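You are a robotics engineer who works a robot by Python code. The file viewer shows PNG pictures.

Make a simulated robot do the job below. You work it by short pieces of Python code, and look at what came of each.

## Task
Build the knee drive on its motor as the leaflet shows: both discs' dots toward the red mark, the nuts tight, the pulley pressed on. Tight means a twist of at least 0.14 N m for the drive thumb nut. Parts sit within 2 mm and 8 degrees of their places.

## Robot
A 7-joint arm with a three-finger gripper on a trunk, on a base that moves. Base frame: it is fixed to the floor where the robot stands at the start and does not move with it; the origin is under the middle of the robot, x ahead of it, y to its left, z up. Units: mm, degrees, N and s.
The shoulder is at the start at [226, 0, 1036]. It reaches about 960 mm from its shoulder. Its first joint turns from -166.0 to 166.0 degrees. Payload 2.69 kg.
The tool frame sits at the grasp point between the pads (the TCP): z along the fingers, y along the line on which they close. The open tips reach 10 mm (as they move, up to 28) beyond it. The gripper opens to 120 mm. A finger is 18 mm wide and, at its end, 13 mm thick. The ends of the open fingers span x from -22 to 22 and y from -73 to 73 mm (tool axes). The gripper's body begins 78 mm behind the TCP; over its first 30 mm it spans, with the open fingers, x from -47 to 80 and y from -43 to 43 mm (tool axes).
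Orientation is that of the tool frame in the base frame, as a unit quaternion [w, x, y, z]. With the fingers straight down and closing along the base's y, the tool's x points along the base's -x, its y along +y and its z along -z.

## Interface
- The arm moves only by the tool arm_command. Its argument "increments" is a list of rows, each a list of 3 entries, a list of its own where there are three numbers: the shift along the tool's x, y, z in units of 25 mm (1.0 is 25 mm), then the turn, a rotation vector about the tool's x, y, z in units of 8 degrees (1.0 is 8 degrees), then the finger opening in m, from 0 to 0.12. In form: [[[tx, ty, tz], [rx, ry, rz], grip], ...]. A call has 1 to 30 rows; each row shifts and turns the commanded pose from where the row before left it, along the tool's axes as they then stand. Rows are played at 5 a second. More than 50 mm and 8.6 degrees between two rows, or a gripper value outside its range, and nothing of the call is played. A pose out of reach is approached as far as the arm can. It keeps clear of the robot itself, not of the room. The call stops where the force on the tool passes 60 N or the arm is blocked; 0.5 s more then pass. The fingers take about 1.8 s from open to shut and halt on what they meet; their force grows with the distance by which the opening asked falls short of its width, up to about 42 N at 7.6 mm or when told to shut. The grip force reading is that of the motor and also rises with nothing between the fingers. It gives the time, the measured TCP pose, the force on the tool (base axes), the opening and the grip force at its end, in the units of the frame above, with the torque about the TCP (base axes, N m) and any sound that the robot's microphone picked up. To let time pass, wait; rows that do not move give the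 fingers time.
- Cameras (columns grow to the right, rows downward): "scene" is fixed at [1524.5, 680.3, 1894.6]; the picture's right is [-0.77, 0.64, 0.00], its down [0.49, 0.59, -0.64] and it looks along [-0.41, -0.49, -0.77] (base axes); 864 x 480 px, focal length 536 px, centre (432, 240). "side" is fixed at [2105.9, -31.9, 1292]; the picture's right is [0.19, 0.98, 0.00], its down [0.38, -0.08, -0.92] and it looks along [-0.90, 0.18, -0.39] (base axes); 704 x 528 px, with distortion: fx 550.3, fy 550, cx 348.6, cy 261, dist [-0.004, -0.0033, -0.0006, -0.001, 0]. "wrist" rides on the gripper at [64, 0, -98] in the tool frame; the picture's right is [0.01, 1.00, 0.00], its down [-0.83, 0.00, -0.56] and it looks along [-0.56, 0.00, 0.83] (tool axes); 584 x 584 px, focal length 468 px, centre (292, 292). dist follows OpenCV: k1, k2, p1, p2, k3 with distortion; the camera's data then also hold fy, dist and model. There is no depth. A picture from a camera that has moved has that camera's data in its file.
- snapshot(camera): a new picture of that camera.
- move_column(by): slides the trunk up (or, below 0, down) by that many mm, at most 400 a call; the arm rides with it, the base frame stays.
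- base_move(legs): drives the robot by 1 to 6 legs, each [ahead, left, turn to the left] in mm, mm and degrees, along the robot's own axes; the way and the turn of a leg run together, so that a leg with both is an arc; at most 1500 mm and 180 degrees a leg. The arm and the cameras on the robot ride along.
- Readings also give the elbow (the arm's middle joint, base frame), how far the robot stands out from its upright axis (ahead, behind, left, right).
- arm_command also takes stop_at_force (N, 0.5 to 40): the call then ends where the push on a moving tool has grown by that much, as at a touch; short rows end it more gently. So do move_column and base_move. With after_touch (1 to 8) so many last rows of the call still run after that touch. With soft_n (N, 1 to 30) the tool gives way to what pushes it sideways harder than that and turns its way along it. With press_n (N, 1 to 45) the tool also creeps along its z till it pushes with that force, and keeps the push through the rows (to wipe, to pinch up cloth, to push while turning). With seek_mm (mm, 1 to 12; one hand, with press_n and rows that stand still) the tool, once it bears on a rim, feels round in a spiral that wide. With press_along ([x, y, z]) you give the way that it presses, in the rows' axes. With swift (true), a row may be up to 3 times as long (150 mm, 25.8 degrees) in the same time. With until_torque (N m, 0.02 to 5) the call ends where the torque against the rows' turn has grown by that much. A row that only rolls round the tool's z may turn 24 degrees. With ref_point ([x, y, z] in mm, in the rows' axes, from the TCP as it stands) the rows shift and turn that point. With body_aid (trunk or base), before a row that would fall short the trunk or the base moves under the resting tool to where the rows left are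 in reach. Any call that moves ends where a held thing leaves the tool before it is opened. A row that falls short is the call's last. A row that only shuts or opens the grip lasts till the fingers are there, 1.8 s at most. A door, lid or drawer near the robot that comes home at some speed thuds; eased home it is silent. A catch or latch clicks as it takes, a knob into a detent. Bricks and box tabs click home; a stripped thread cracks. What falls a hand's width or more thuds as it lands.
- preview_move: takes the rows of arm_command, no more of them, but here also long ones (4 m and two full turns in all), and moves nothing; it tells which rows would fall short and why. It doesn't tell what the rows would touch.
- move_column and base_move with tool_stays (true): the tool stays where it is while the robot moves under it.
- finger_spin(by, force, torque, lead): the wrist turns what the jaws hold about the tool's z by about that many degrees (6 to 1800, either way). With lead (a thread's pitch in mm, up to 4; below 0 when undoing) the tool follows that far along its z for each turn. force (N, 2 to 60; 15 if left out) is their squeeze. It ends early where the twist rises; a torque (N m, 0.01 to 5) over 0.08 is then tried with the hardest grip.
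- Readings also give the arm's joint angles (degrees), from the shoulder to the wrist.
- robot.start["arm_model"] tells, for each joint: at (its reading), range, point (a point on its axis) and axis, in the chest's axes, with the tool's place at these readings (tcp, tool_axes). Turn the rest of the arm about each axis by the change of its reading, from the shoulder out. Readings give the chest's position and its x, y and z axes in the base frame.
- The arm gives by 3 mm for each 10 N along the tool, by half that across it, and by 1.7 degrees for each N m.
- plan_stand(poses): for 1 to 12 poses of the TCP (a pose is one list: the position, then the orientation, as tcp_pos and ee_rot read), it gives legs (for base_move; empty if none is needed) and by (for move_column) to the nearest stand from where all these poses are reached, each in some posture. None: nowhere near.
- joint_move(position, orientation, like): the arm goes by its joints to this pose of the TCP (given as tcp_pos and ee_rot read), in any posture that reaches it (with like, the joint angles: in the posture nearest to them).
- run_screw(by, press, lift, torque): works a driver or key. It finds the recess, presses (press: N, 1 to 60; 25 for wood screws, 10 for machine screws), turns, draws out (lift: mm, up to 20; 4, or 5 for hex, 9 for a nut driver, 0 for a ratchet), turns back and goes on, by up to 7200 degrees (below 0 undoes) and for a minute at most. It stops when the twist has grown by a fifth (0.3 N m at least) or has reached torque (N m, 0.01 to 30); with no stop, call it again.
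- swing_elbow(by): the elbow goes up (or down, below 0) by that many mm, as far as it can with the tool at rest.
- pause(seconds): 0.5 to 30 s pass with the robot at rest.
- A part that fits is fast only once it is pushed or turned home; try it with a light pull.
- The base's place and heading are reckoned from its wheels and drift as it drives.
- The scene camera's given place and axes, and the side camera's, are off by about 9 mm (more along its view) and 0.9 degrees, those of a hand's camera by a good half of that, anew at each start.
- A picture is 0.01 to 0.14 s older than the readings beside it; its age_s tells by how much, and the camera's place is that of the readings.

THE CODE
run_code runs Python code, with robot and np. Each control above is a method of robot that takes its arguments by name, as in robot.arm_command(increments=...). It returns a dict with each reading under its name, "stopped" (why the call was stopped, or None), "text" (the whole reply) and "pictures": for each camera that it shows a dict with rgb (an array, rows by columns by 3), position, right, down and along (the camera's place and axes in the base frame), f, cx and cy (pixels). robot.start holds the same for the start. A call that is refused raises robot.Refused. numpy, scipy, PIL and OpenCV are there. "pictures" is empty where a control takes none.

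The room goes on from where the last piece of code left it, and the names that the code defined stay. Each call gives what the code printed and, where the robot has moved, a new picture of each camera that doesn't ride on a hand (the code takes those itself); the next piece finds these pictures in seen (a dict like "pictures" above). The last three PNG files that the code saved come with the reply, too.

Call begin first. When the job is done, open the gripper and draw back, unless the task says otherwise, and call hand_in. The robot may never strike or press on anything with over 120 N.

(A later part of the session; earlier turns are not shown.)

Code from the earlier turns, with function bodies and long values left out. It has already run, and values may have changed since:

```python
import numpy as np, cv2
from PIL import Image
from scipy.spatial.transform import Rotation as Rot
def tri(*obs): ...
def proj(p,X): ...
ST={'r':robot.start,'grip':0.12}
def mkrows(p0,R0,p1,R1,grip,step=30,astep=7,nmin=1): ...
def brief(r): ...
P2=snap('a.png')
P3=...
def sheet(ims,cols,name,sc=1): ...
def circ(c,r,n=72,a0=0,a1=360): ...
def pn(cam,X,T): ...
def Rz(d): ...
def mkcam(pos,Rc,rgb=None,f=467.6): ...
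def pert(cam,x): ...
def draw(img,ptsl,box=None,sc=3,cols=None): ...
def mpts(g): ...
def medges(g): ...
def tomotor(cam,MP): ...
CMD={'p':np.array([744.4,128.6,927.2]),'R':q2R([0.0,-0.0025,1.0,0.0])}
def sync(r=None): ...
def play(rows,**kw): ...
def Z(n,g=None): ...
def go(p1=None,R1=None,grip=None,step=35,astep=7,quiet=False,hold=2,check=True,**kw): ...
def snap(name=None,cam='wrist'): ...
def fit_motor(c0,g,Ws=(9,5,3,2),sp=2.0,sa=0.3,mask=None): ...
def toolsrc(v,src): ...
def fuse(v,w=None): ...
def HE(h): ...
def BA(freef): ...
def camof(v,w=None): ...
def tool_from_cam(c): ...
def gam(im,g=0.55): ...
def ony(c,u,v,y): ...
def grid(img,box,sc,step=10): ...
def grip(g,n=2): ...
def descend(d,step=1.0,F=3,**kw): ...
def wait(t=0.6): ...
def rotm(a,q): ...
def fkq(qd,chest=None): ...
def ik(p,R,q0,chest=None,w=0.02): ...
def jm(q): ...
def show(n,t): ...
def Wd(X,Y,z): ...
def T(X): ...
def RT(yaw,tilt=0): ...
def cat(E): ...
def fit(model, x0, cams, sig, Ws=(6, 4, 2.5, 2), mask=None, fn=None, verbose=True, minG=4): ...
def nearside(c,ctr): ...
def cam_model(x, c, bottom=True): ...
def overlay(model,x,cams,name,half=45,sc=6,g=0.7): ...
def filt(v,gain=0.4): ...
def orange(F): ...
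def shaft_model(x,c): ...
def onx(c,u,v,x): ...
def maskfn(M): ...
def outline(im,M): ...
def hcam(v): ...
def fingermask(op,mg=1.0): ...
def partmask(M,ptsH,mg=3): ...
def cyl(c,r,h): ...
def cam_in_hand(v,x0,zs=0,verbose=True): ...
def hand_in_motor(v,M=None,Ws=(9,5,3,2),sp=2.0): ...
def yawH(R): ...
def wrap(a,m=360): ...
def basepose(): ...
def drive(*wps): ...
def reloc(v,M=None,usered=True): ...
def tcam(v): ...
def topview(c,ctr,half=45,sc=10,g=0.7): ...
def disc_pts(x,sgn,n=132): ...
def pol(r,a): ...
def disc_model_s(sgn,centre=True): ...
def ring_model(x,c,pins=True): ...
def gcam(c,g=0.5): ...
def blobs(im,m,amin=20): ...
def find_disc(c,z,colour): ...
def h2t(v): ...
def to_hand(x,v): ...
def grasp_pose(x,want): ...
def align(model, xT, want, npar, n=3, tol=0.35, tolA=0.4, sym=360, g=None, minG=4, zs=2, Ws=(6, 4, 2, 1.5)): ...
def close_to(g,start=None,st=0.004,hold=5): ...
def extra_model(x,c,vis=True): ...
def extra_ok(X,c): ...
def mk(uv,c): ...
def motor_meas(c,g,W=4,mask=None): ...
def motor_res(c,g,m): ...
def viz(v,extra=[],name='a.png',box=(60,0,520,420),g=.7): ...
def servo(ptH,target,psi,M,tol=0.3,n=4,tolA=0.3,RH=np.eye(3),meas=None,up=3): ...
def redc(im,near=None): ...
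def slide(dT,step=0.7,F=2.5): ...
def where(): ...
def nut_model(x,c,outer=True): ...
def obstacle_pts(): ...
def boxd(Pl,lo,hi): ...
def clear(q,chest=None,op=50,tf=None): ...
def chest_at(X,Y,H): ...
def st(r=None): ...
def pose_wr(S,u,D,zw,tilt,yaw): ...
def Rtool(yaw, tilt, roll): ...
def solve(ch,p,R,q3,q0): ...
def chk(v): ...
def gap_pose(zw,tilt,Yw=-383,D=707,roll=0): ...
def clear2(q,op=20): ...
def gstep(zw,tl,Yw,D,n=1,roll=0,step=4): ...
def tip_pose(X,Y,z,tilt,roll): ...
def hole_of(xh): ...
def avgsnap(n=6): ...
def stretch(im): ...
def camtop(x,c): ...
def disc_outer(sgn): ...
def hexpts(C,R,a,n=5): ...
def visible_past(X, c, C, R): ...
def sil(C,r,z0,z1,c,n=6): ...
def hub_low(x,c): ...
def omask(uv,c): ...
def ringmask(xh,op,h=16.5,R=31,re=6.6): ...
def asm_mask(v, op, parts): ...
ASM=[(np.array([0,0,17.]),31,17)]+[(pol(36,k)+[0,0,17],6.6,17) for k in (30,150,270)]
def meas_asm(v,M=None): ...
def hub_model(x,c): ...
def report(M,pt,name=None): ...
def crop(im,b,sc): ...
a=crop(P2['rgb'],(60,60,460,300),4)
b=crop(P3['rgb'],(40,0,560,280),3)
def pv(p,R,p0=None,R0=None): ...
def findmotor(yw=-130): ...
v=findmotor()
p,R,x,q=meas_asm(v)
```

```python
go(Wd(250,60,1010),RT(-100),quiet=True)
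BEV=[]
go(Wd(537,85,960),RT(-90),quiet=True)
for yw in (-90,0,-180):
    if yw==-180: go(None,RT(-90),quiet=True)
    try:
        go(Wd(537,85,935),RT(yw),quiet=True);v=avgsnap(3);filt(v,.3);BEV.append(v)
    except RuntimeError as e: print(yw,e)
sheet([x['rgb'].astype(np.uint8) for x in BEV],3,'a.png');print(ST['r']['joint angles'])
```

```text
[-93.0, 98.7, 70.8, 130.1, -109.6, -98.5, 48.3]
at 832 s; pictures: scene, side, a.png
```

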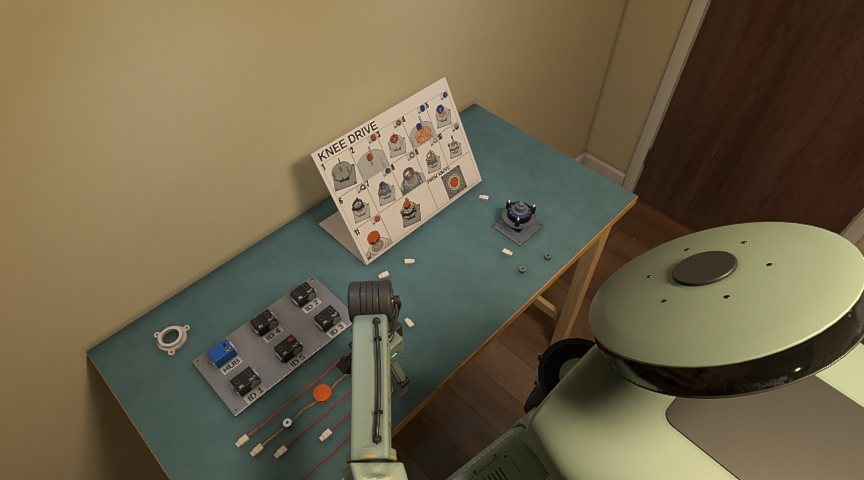

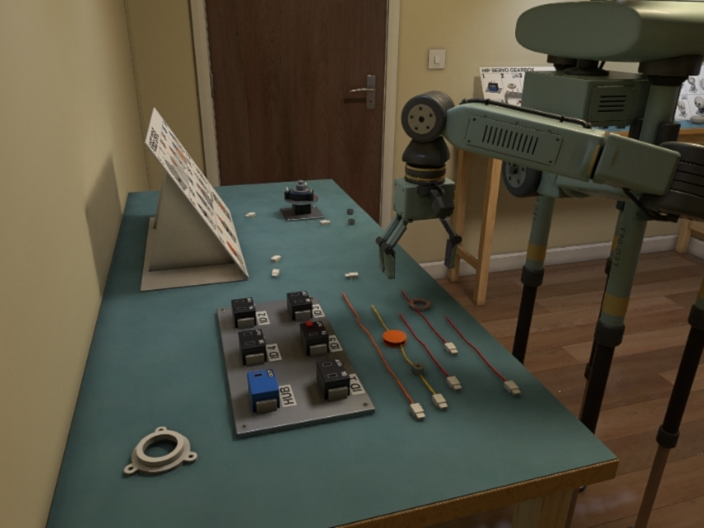

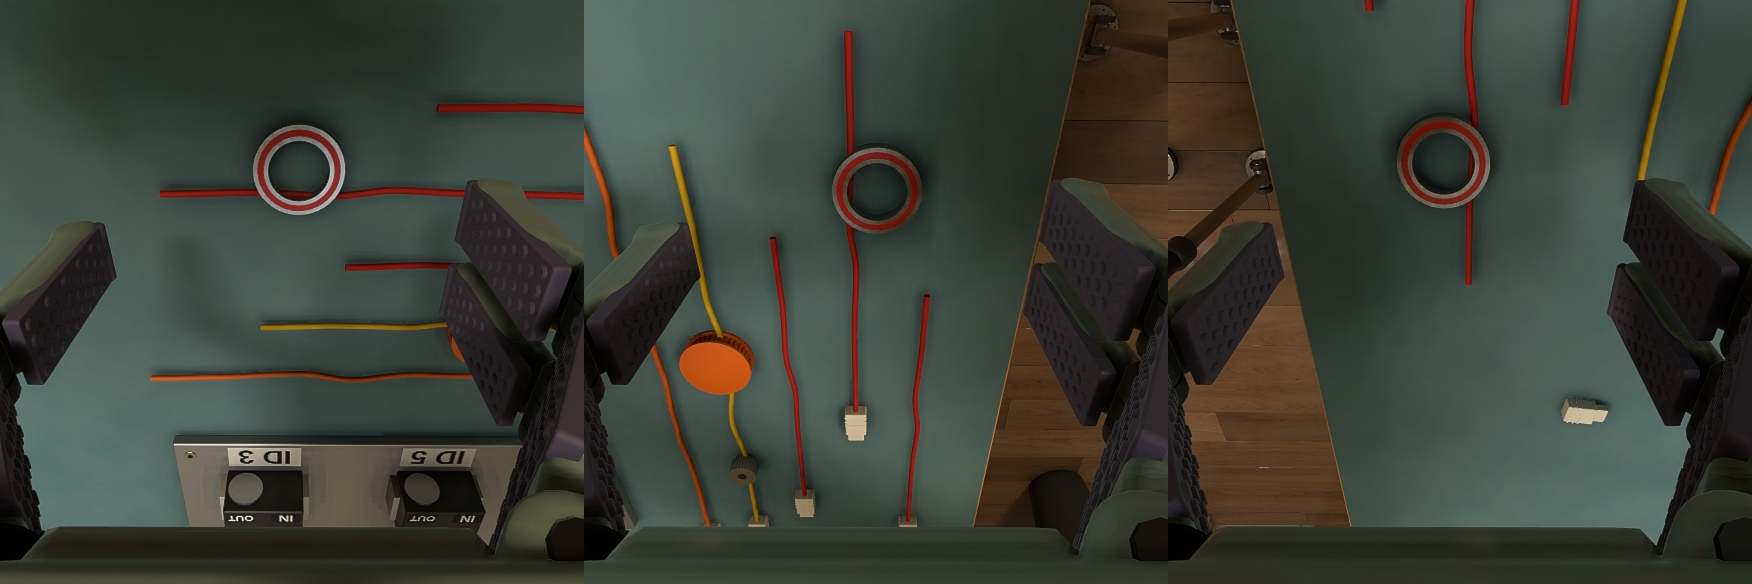

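```python
def brg_model(x,c):
    cx,cy,z,a,Ro,r1,r2,Ri,tx,ty=x;C=np.array([cx,cy,z]);b=nearside(c,C)
    X,Tg=cat([circ([0,0,0],Ro,36,b+60,b+300),circ([0,0,0],r1,48),circ([0,0,0],r2,48),circ([0,0,0],Ri,24,b-90,b+90)])
    Rr=Rot.from_rotvec(np.radians([tx,ty,0])).as_matrix();return X@Rr.T+C,Tg@Rr.T
bc_=[tcam(v) for v in BEV]
print(tri((bc_[0],299,169.5),(bc_[1],877-584,190),(bc_[2],1443.5-1168,162)))
X0=tri((bc_[0],299,169.5),(bc_[1],877-584,190),(bc_[2],1443.5-1168,162))[0]
xs=[]
for c in bc_:
    x=fit(brg_model,list(X0)+[0,18.5,16.6,14,12.2,0,0],[gcam(c,.7)],[2,2,0,0,1,1,1,1,0,0],Ws=(2.5,2,1.5),minG=3);xs.append(x)
xb=fit(brg_model,np.mean(xs,0),[gcam(c,.7) for c in bc_],[2,2,2,0,1,1,1,1,3,3],Ws=(2.5,2,1.5),minG=3)
overlay(brg_model,xb,bc_,'a.png',half=60,sc=5)
```

```text
(array([542.61,  90.13, 855.01]), [0.49, 0.4, 0.48])
fit [542.96  89.21 855.01   0.    18.7   16.84  14.37  12.52   0.     0.  ] inl 156 / 156 of 156 med 0.05 px
fit [543.5   90.34 855.01   0.    18.65  16.83  14.39  12.52   0.     0.  ] inl 156 / 156 of 156 med 0.07 px
fit [542.35  90.21 855.01   0.    17.81  17.73  13.42  11.71   0.     0.  ] inl 95 / 156 of 156 med 0.57 px
fit [542.54  90.18 857.72   0.    18.38  16.56  14.1   12.32  -0.28  -0.79] inl 353 / 466 of 468 med 0.47 px
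at 832 s; pictures: a.png
```

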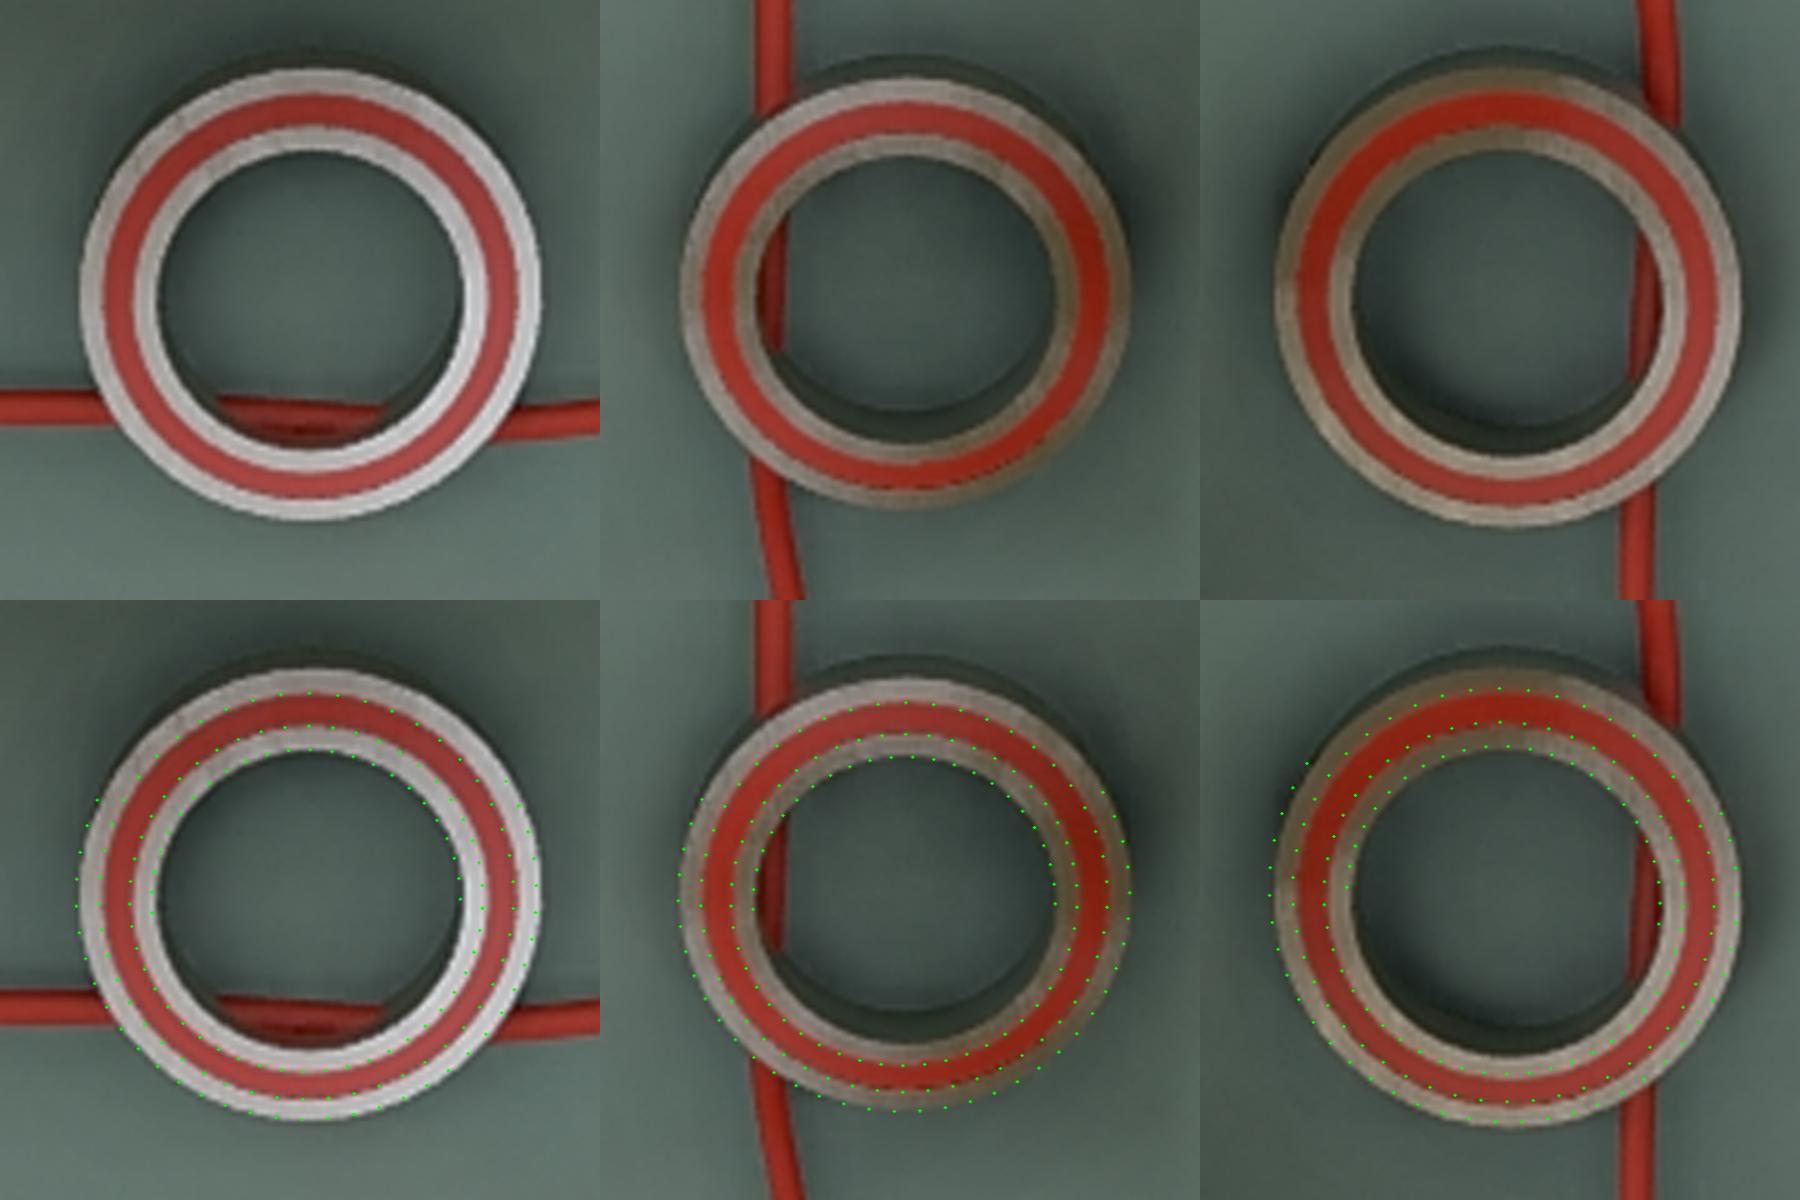

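```python
BP=[18.5,16.66,14.22,12.39,0,0]
go(None,RT(-90),quiet=True);go(Wd(542.7,90,920),RT(0),grip=0.050,quiet=True,hold=5)
go(Wd(542.7,90,892),RT(0),quiet=True,step=10);v=snap();filt(v,.3)
xh,v=align(brg_model,[542.7,90,857.1,0]+BP,(0,0.2,0),6,sym=0,g=.7,minG=3,Ws=(3,2.5,2,1.5))
print(fit(brg_model,xh,[gcam(hcam(v),.7)],[2,2,3,0,0,0,0,0,3,3],Ws=(2,1.5),mask=maskfn(fingermask(50))),ST['r']['tcp_pos'])
overlay(brg_model,xh,[hcam(v)],'a.png',half=110,sc=4)
```

```text
in hand [  0.66  -0.04 -36.27  -0.08] e [ 0.66 -0.24] 0
in hand [  0.    -0.99 -36.1   -0.07] e [ 0.   -1.19] 0
in hand [ -0.04   1.01 -36.15  -0.06] e [-0.04  0.81] 0
in hand [ -0.08  -0.43 -36.07  -0.08] e [-0.08 -0.63] 0
fit [ -0.07  -0.43 -36.08  -0.08  18.5   16.66  14.22  12.39  -0.21  -0.02] inl 155 / 156 of 156 med 0.08 px
[ -0.07  -0.43 -36.08  -0.08  18.5   16.66  14.22  12.39  -0.21  -0.02] [1285.0, 248.7, 893.1]
at 845 s; pictures: scene, side, a.png
```

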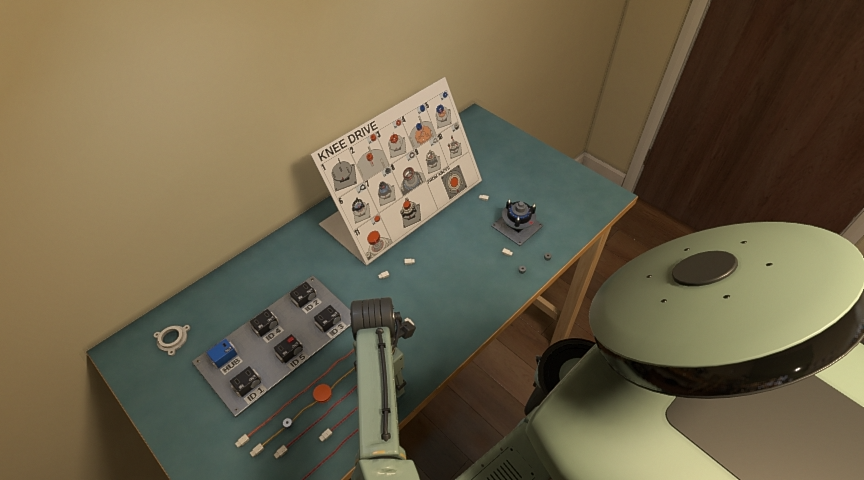

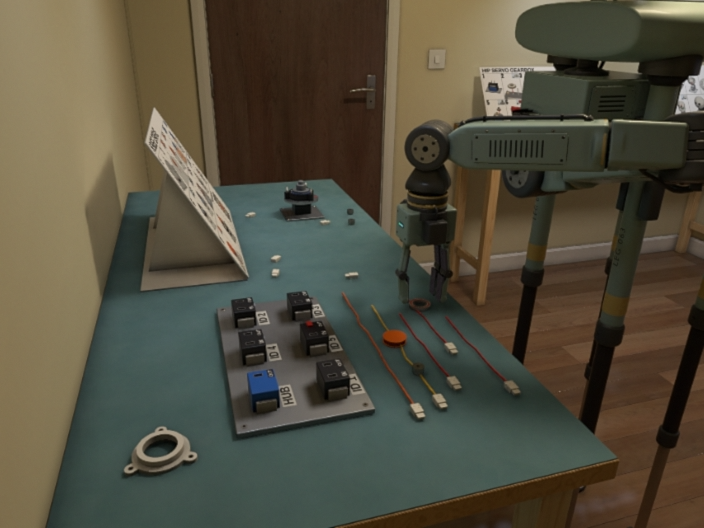

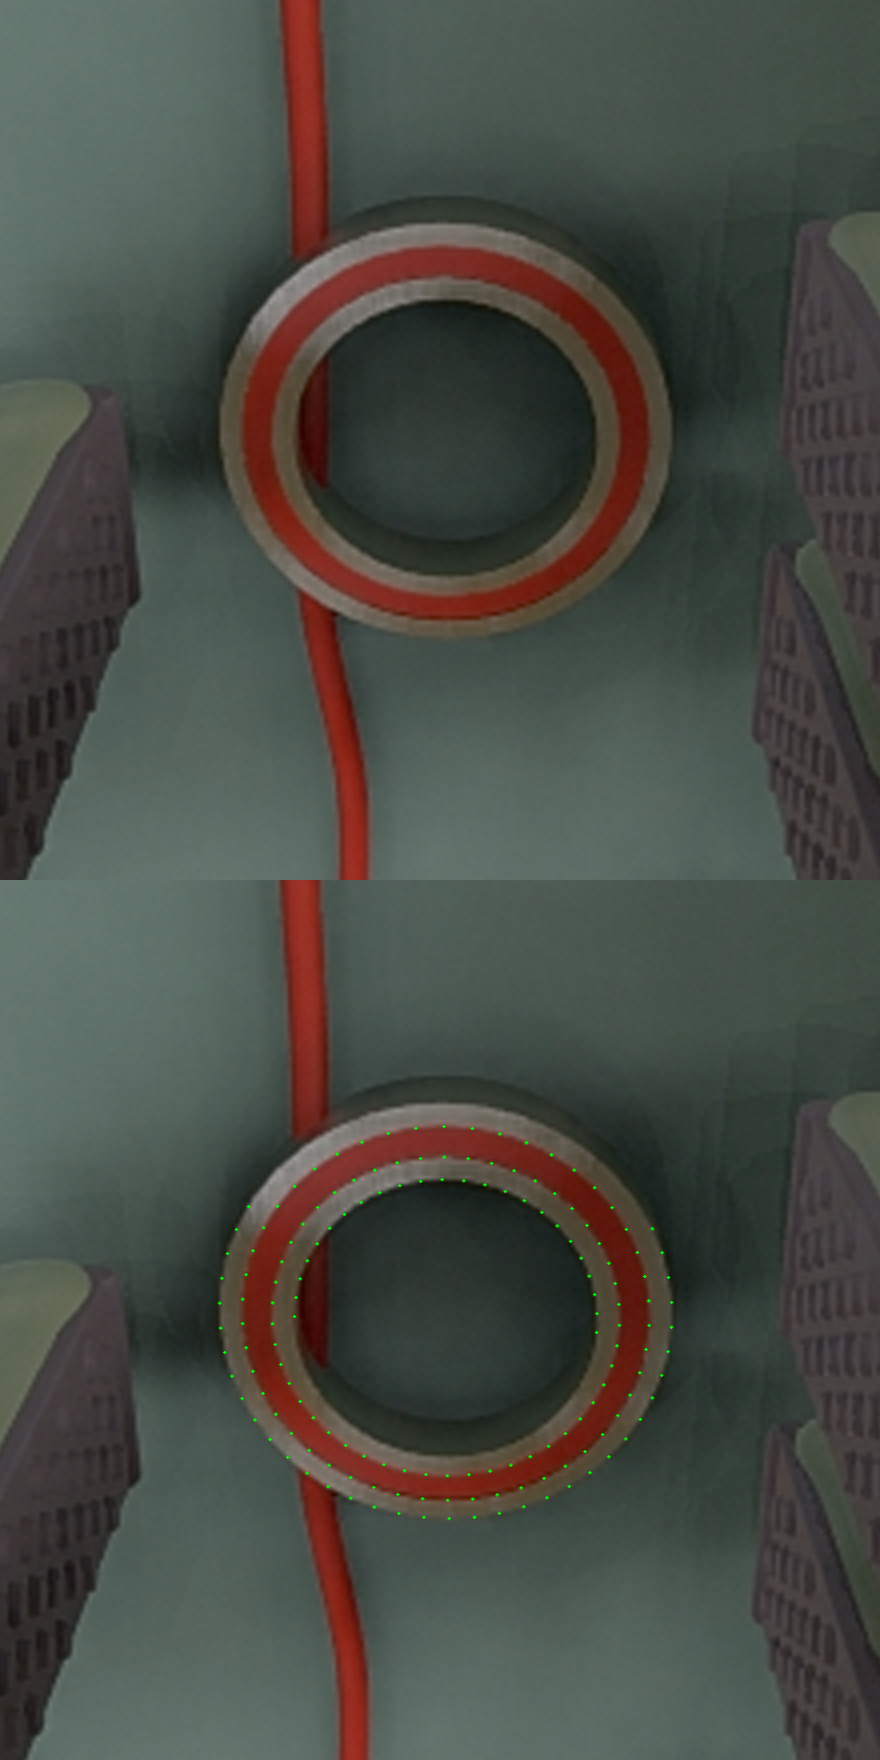

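```python
r=descend(13.5,1.5,3);brief(r);play(Z(2,0.05))
v=snap();x=fit(brg_model,[0,-0.4,-22.6,0]+BP,[gcam(hcam(v),.7)],[2,2,3,0,0,0,0,0,3,3],Ws=(3,2,1.5),mask=maskfn(fingermask(50)))
close_to(0.031)
v=snap();x=fit(brg_model,x,[gcam(hcam(v),.7)],[2,2,3,0,0,0,0,0,3,3],Ws=(3,2,1.5),mask=maskfn(fingermask(v['r']['opening'])))
go(CMD['p']+[0,0,10],step=2,check=False,stop_at_force=4);go(CMD['p']+[0,0,40],step=10)
v=snap('b.png');xbh=fit(brg_model,x,[gcam(hcam(v),.7)],[2,2,3,0,0,0,0,0,3,3],Ws=(3,2,1.5),mask=maskfn(fingermask(v['r']['opening'])))
```

```text
t 846.8 p [1285.9, 248.0, 879.7] yaw 3.0 z [-0.0, 0.002, -1.0] F [-0.4, 0.4, 0.0] T [0.0, 0.03, -0.02] open 49.7 gf 0.0 stop None
    ["joints allow a turn about the tool's z of: [300.0, -40.0]"]
fit [  0.11   0.19 -22.69   0.    18.5   16.66  14.22  12.39  -0.09  -0.21] inl 155 / 156 of 156 med 0.09 px
t 849.9 p [1285.9, 248.0, 879.8] yaw 3.0 z [-0.0, 0.002, -1.0] F [-0.2, 0.3, -0.1] T [-0.04, -0.02, 0.02] open 35.7 gf 23.6 stop None
    ['mean force: [0.04, -0.02, 0.0]', "joints allow a turn about the tool's z of: [300.0, -40.0]"]
fit [  0.03   0.64 -22.63   0.    18.5   16.66  14.22  12.39  -0.12   0.08] inl 135 / 135 of 156 med 0.09 px
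t 851.5 p [1286.1, 247.0, 888.4] yaw 3.0 z [-0.0, 0.002, -1.0] F [-0.9, -0.2, -0.3] T [-0.01, -0.04, -0.02] open 35.7 gf 23.3 stop None
    ['mean force: [0.25, -0.19, 0.21]', "joints allow a turn about the tool's z of: [300.0, -40.0]"]
t 852.8 p [1286.9, 249.1, 929.9] yaw 3.0 z [-0.0, 0.002, -1.0] F [-0.7, -0.6, -0.2] T [0.0, 0.02, -0.03] open 35.7 gf 23.3 stop None
    ['mean force: [0.13, 0.4, -0.05]', "joints allow a turn about the tool's z of: [300.0, -20.0]"]
fit [ -0.12   0.65 -22.37   0.    18.5   16.66  14.22  12.39  -0.19   0.4 ] inl 130 / 132 of 156 med 0.18 px
at 853 s; pictures: scene, side, b.png
```

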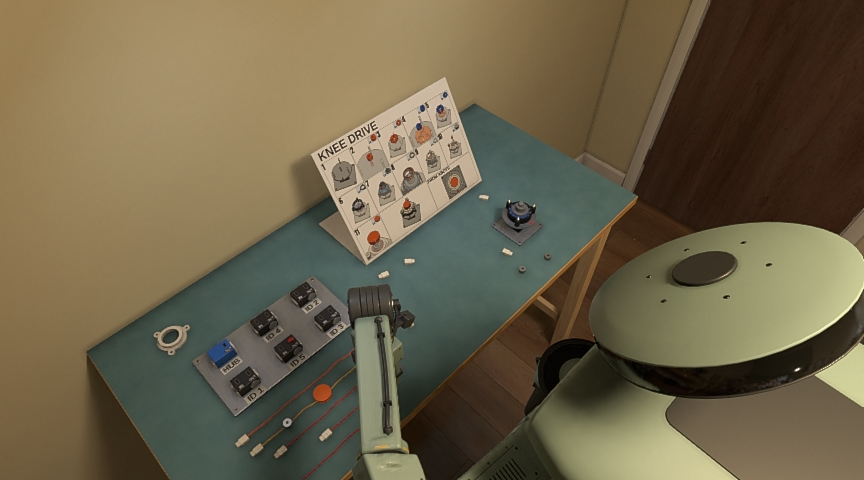

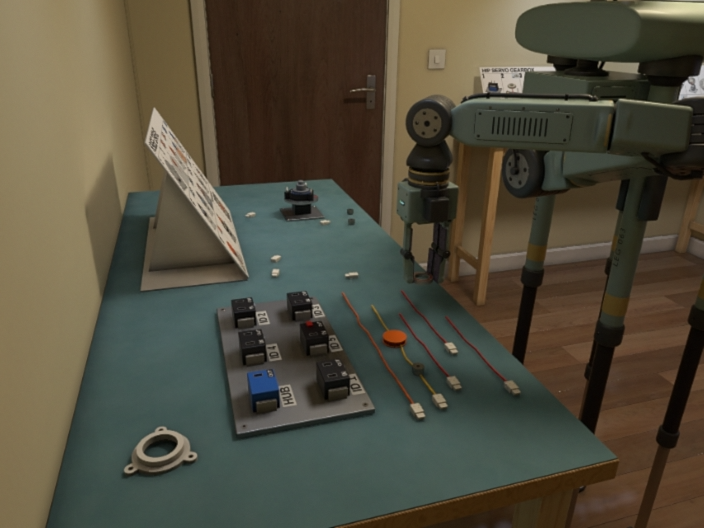

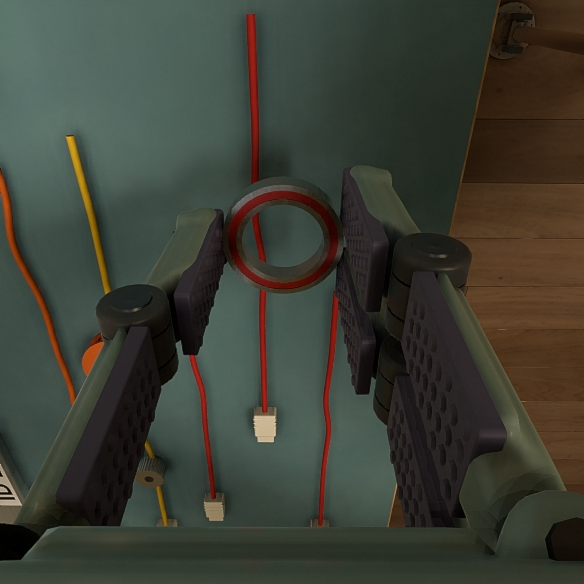

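```python
ptB=np.array([0.0,0.64,-29.6])
go(Wd(520,85,1005),RT(-30),quiet=True);go(Wd(250,60,1005),RT(-60),quiet=True);go(Wd(0,0,1000),RT(-60),quiet=True)
v=snap();filt(v,.4)
go(Wd(0,0,974),RT(-60),quiet=True,step=10)
MB=partmask(fingermask(35.7,2),cyl([0,0.64,-22.6],18.5,7))
v,p,R=servo(ptB,[0,0,47],-60,MB,meas=meas_asm,n=3)
viz(v,[proj(v['c'],circ([0,0,34],12,36)[0])])
x=fit(brg_model,xbh,[gcam(hcam(v),.7)],[2,2,3,0,0,0,0,0,3,3],Ws=(3,2,1.5),mask=maskfn(fingermask(v['r']['opening'])))
```

```text
0 err [0.66 1.2  4.16] ang [-0.02  0.31 -0.24] (87, 90, 'ABC') F [1.0, 0.0, -0.3]
1 err [-0.25  0.16  0.71] ang [-0.   -0.36  0.3 ] (89, 91, 'ABC') F [-0.3, 0.2, -0.5]
2 err [-0.38  0.2   0.35] ang [ 0.35 -0.05 -0.22] (89, 91, 'ABC') F [0.2, 0.6, -0.4]
3 err [-0.14 -0.18 -0.09] ang [ 0.    0.3  -0.23] (86, 89, 'ABC') F [-0.1, 0.2, -0.4]
fit [ -0.03   0.64 -22.51   0.    18.5   16.66  14.22  12.39  -0.11   0.36] inl 135 / 135 of 156 med 0.10 px
at 865 s; pictures: scene, side, a.png
```

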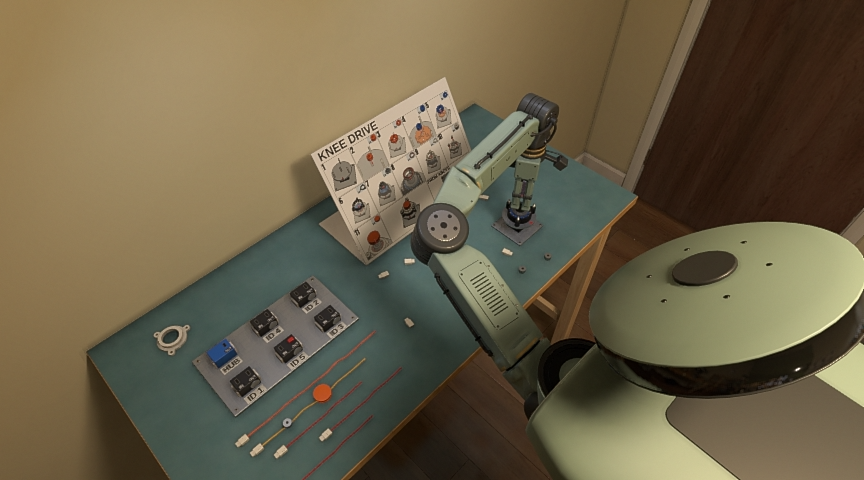

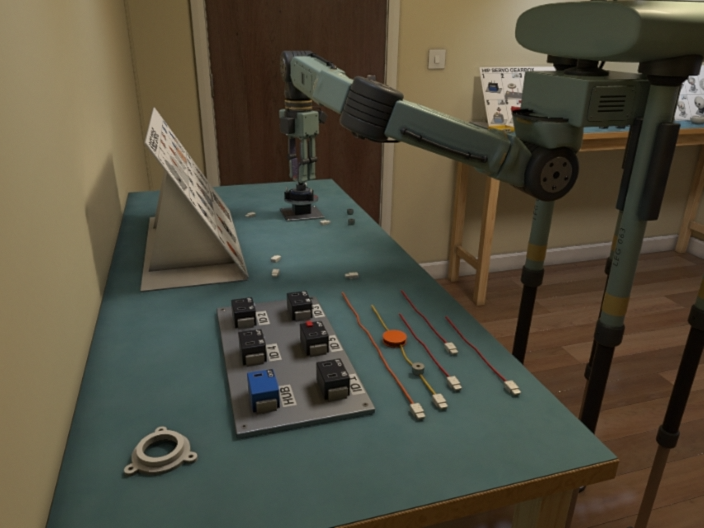

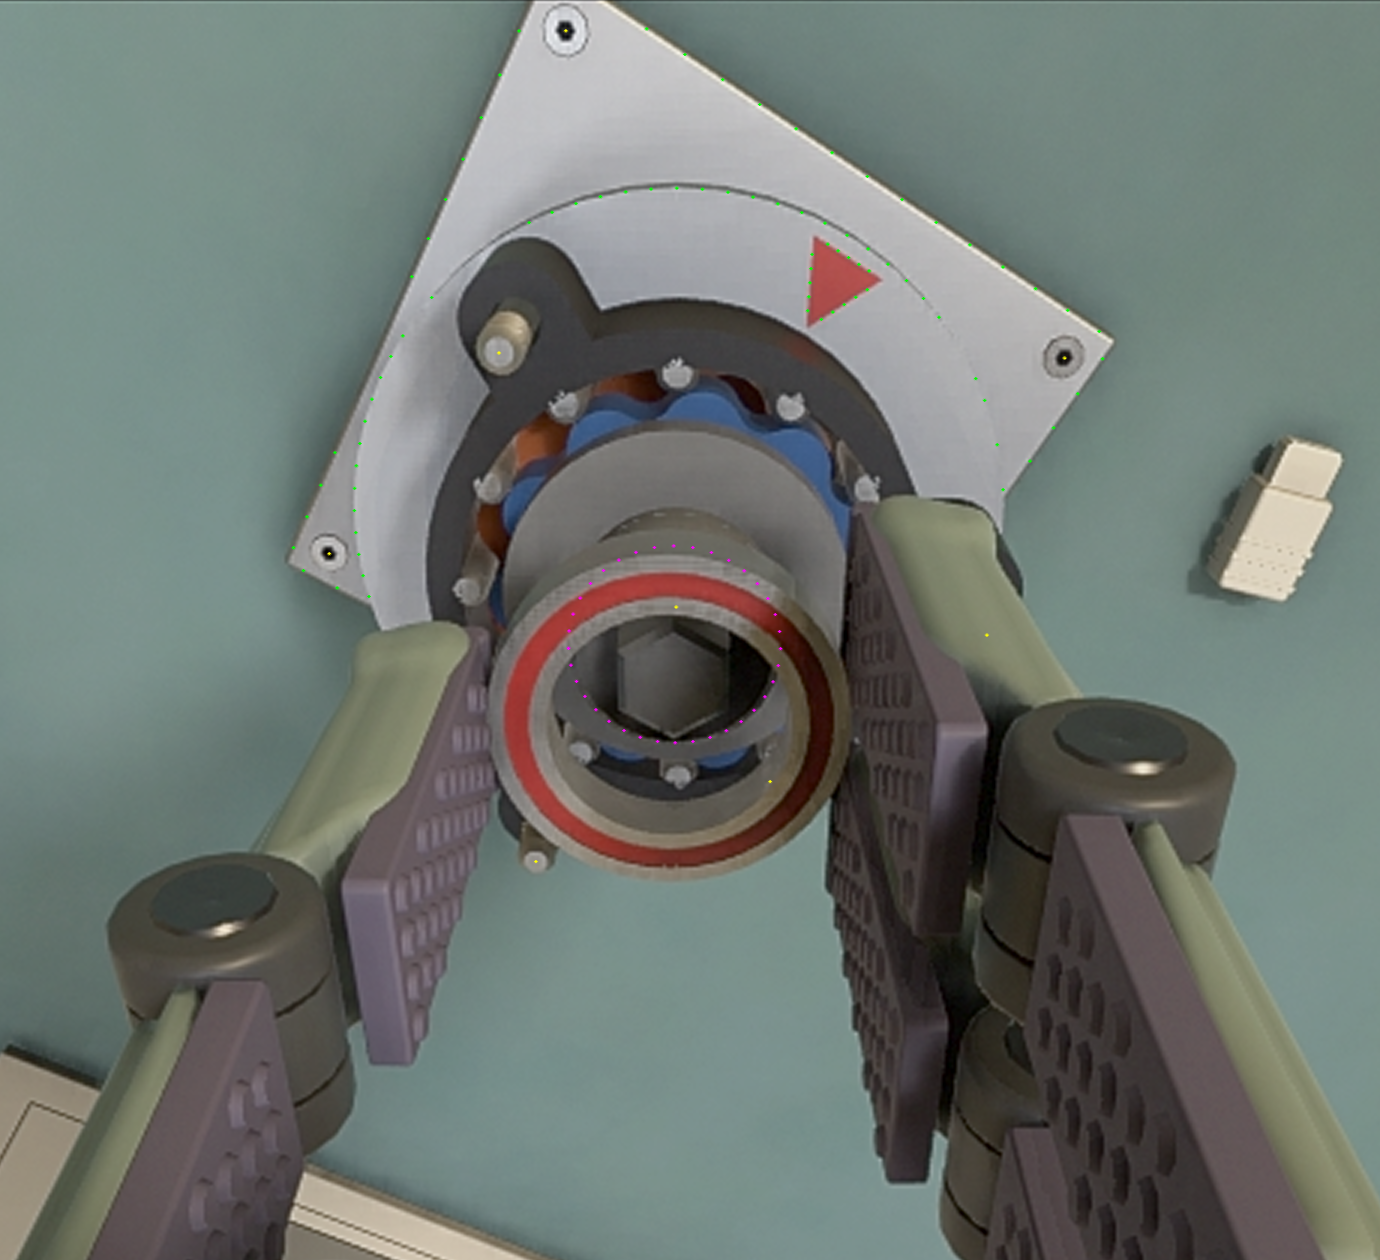

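```python
r=descend(9,1.5,3);play(Z(2,ST['grip']));b,v=report(MB,ptB)
if np.hypot(*b[:2])>0.5: v,p,R=servo(ptB,[0,0,38],-60,MB,meas=meas_asm,n=2,tol=0.4,tolA=0.6)
r=descend(8,0.8,4);brief(r);b,v=report(MB,ptB,'a.png')
```

```text
at [-0.57 -0.01 37.92] yaw -59.74 tilt [0.34 0.1 ] (93, 94, 'ABC') F [0.9, 0.1, -1.2] T [0.0, -0.01, -0.03] None
0 err [-0.57 -0.01 -0.08] ang [-0.11  0.34  0.26] (92, 93, 'ABC') F [0.9, 0.1, -1.2]
1 err [ 0.03 -0.73  0.38] ang [-0.08  0.3   0.25] (89, 92, 'ABC') F [-0.3, -0.2, 0.2]
2 err [ 0.5  -0.26 -0.31] ang [-0.08  0.34  0.22] (85, 87, 'BC') F [0.0, 0.4, 0.6]
t 872.3 p [748.2, 131.0, 951.1] yaw -56.9 z [-0.004, 0.0, -1.0] F [-1.3, 1.3, 0.3] T [0.0, -0.02, 0.02] open 35.7 gf 23.3 stop None
    ["joints allow a turn about the tool's z of: [290.0, -60.0]"]
at [ 0.47 -0.3  29.23] yaw -59.74 tilt [0.33 0.1 ] (88, 88, 'BC') F [-1.3, 1.3, 0.3] T [0.0, -0.02, 0.02] None
at 872 s; pictures: scene, side, a.png
```

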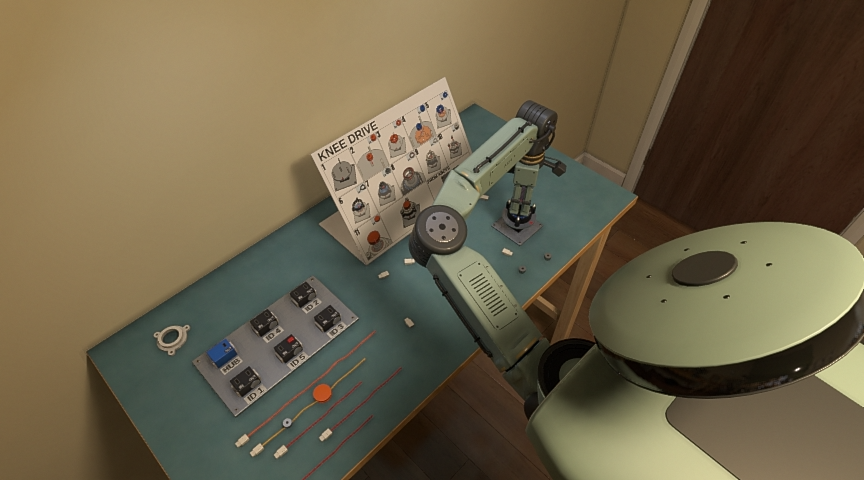

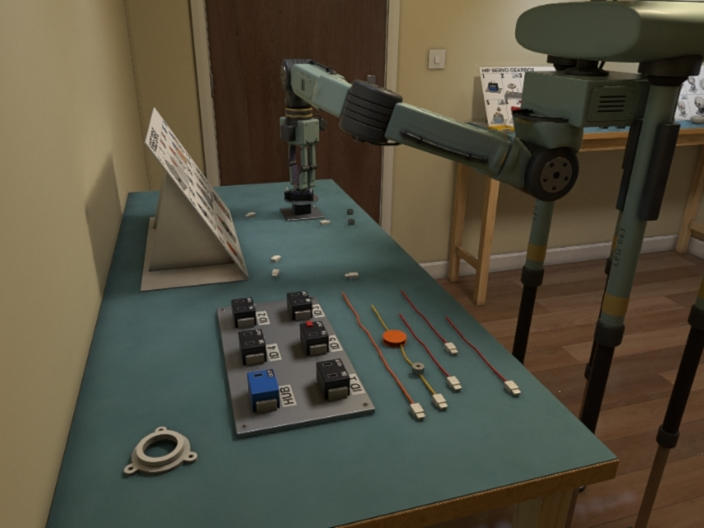

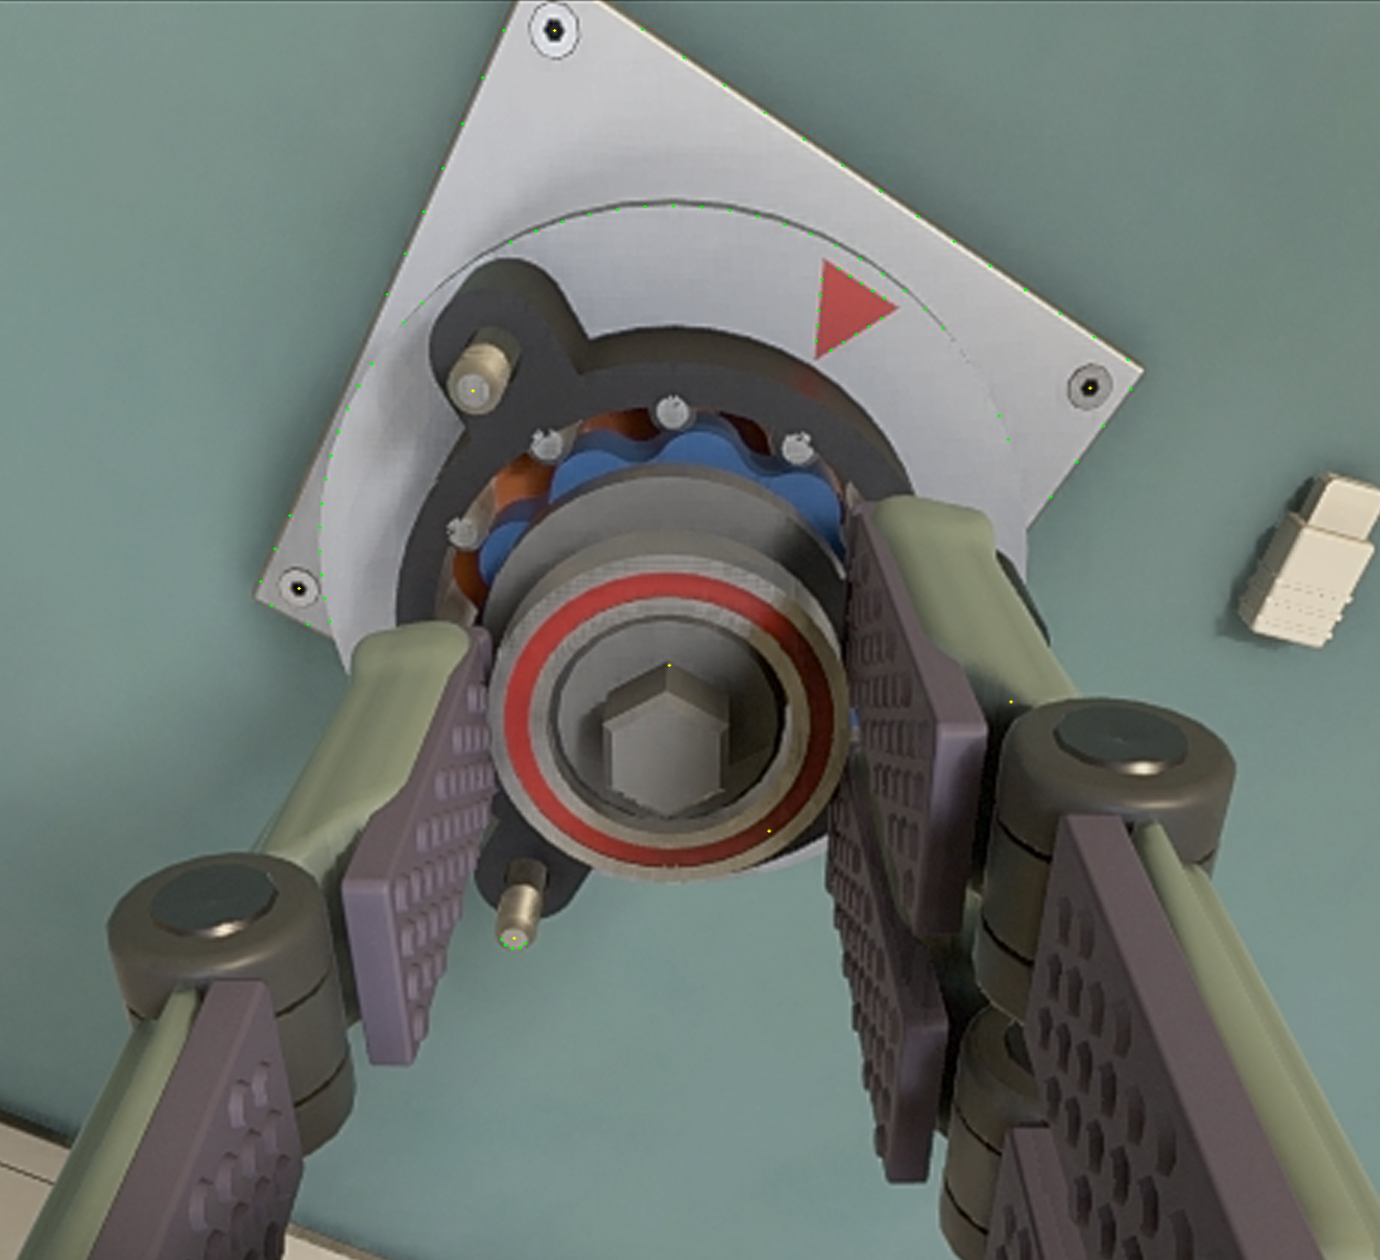

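```python
r=descend(11,0.8,5);brief(r);b,v=report(MB,ptB,'a.png')
x=fit(brg_model,xbh,[gcam(hcam(v),.7)],[2,2,3,0,0,0,0,0,3,3],Ws=(3,2,1.5),mask=maskfn(fingermask(v['r']['opening'])))
```

```text
t 875.8 p [748.5, 130.9, 944.4] yaw -56.9 z [-0.004, 0.0, -1.0] F [0.3, -0.4, -0.2] T [0.01, 0.01, 0.04] open 35.7 gf 23.1 stop stopped in row 14: the force on the tool changed by as much as was asked; the commanded pose now lies on the row's line, as far along as the tool got
    ["joints allow a turn about the tool's z of: [290.0, -60.0]", "stopped in row 14: the force on the tool changed by as much as was asked; the commanded pose now lies on the row's line, as far along as the tool got"]
at [ 0.35 -0.32 22.07] yaw -59.74 tilt [0.33 0.07] (88, 89, 'BC') F [0.3, -0.4, -0.2] T [0.01, 0.01, 0.04] stopped in row 14: t
fit [ -0.04   0.65 -22.46   0.    18.5   16.66  14.22  12.39  -0.12   0.03] inl 128 / 133 of 156 med 0.09 px
at 876 s; pictures: scene, side, a.png
```

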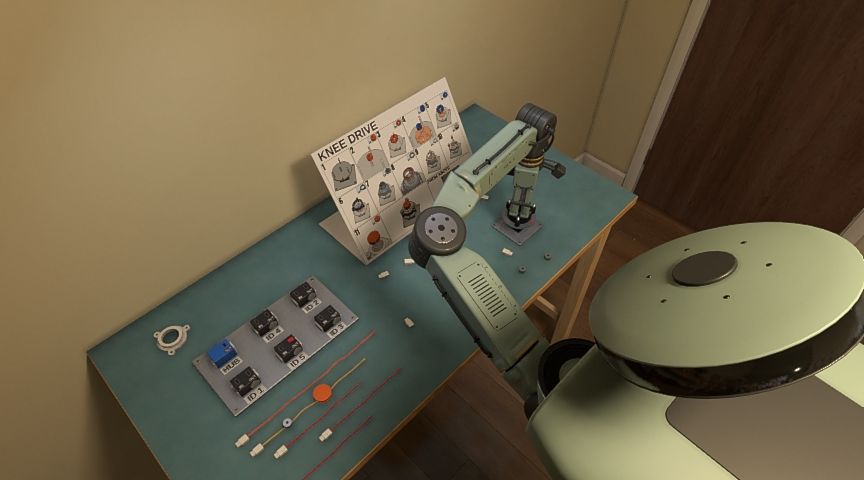

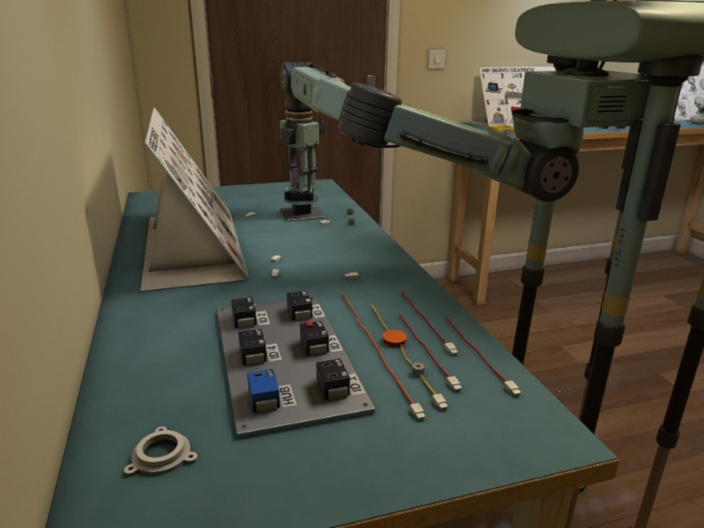

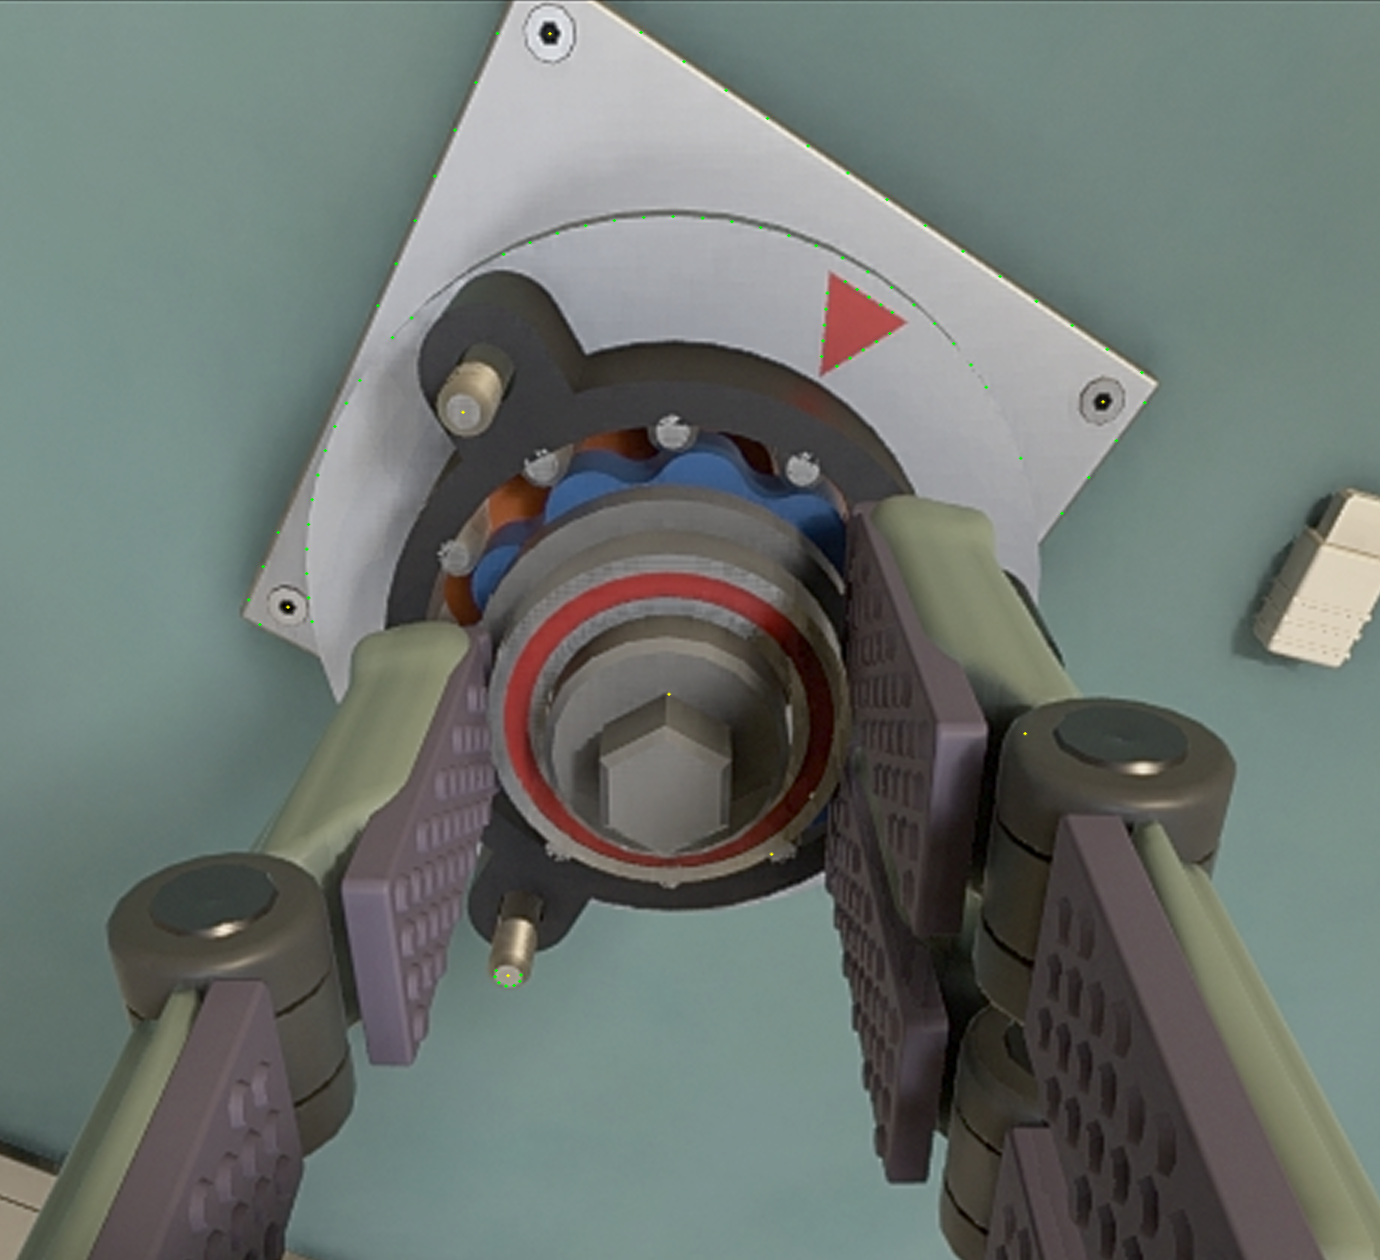

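```python
r=play([[[0,0,0],[0,0,0],g] for g in (0.035,0.038,0.041)]+Z(4,0.041));brief(r)
r=go(CMD['p']+[0,0,12],step=2,check=False,stop_at_force=4)
r=go(CMD['p']+[0,0,25],step=5,check=False,stop_at_force=4)
grip(0.10,5)
ASM.append((np.array([0,0,28.]),18.5,7))
vs=[snap()]
go(Wd(0,0,985),RT(-170),quiet=True);vs.append(snap())
cs=[]
for v in vs:
    p,R,x,q=meas_asm(v,fingermask(v['r']['opening'],2));print(p,yawH(R),q);cs.append(v['c'])
def brg_model2(x,c):
    cx,cy,z,a,Ro,r1,r2,Ri,tx,ty=x;C=np.array([cx,cy,z]);b=nearside(c,C)
    X,Tg=cat([circ([0,0,0],r1,48,b-130,b+130),circ([0,0,0],r2,48,b-100,b+100)])
    Rr=Rot.from_rotvec(np.radians([tx,ty,0])).as_matrix();return X@Rr.T+C,Tg@Rr.T
x=fit(brg_model2,[0,0,28,0]+BP,[gcam(c,0.7) for c in cs],[2,2,2,0,0,0,0,0,2,2],minG=3,Ws=(3,2,1.5))
overlay(brg_model2,x,cs,'a.png',half=100,sc=4)
```

```text
t 877.6 p [747.9, 131.0, 947.4] yaw -56.9 z [-0.004, 0.0, -1.0] F [0.0, -0.7, 0.4] T [0.04, 0.01, -0.01] open 41.4 gf 0.1 stop None
    ['mean force: [0.07, 0.01, -0.13]', "joints allow a turn about the tool's z of: [290.0, -60.0]"]
t 879.4 p [747.9, 131.3, 957.2] yaw -56.9 z [-0.004, 0.0, -1.0] F [-1.0, -0.2, -0.1] T [-0.02, 0.02, 0.0] open 41.4 gf 0.0 stop None
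    ['mean force: [0.2, 0.15, 0.15]', "joints allow a turn about the tool's z of: [290.0, -60.0]"]
t 881.2 p [748.7, 131.2, 984.0] yaw -56.9 z [-0.004, 0.0, -1.0] F [0.1, -0.5, 0.5] T [0.01, 0.01, -0.01] open 41.4 gf 0.1 stop None
    ['mean force: [0.07, -0.36, 0.0]', "joints allow a turn about the tool's z of: [290.0, -60.0]"]
[ 0.41 -0.81 90.25] -59.717445852987325 (108, 111, 'AC')
[ 1.18  1.13 92.44] -170.39594888401095 (112, 118, 'CD')
fit [ 0.36 -0.36 27.83  0.   18.5  16.66 14.22 12.39 -0.33  0.1 ] inl 192 / 192 of 192 med 0.08 px
at 887 s; pictures: scene, side, a.png
```

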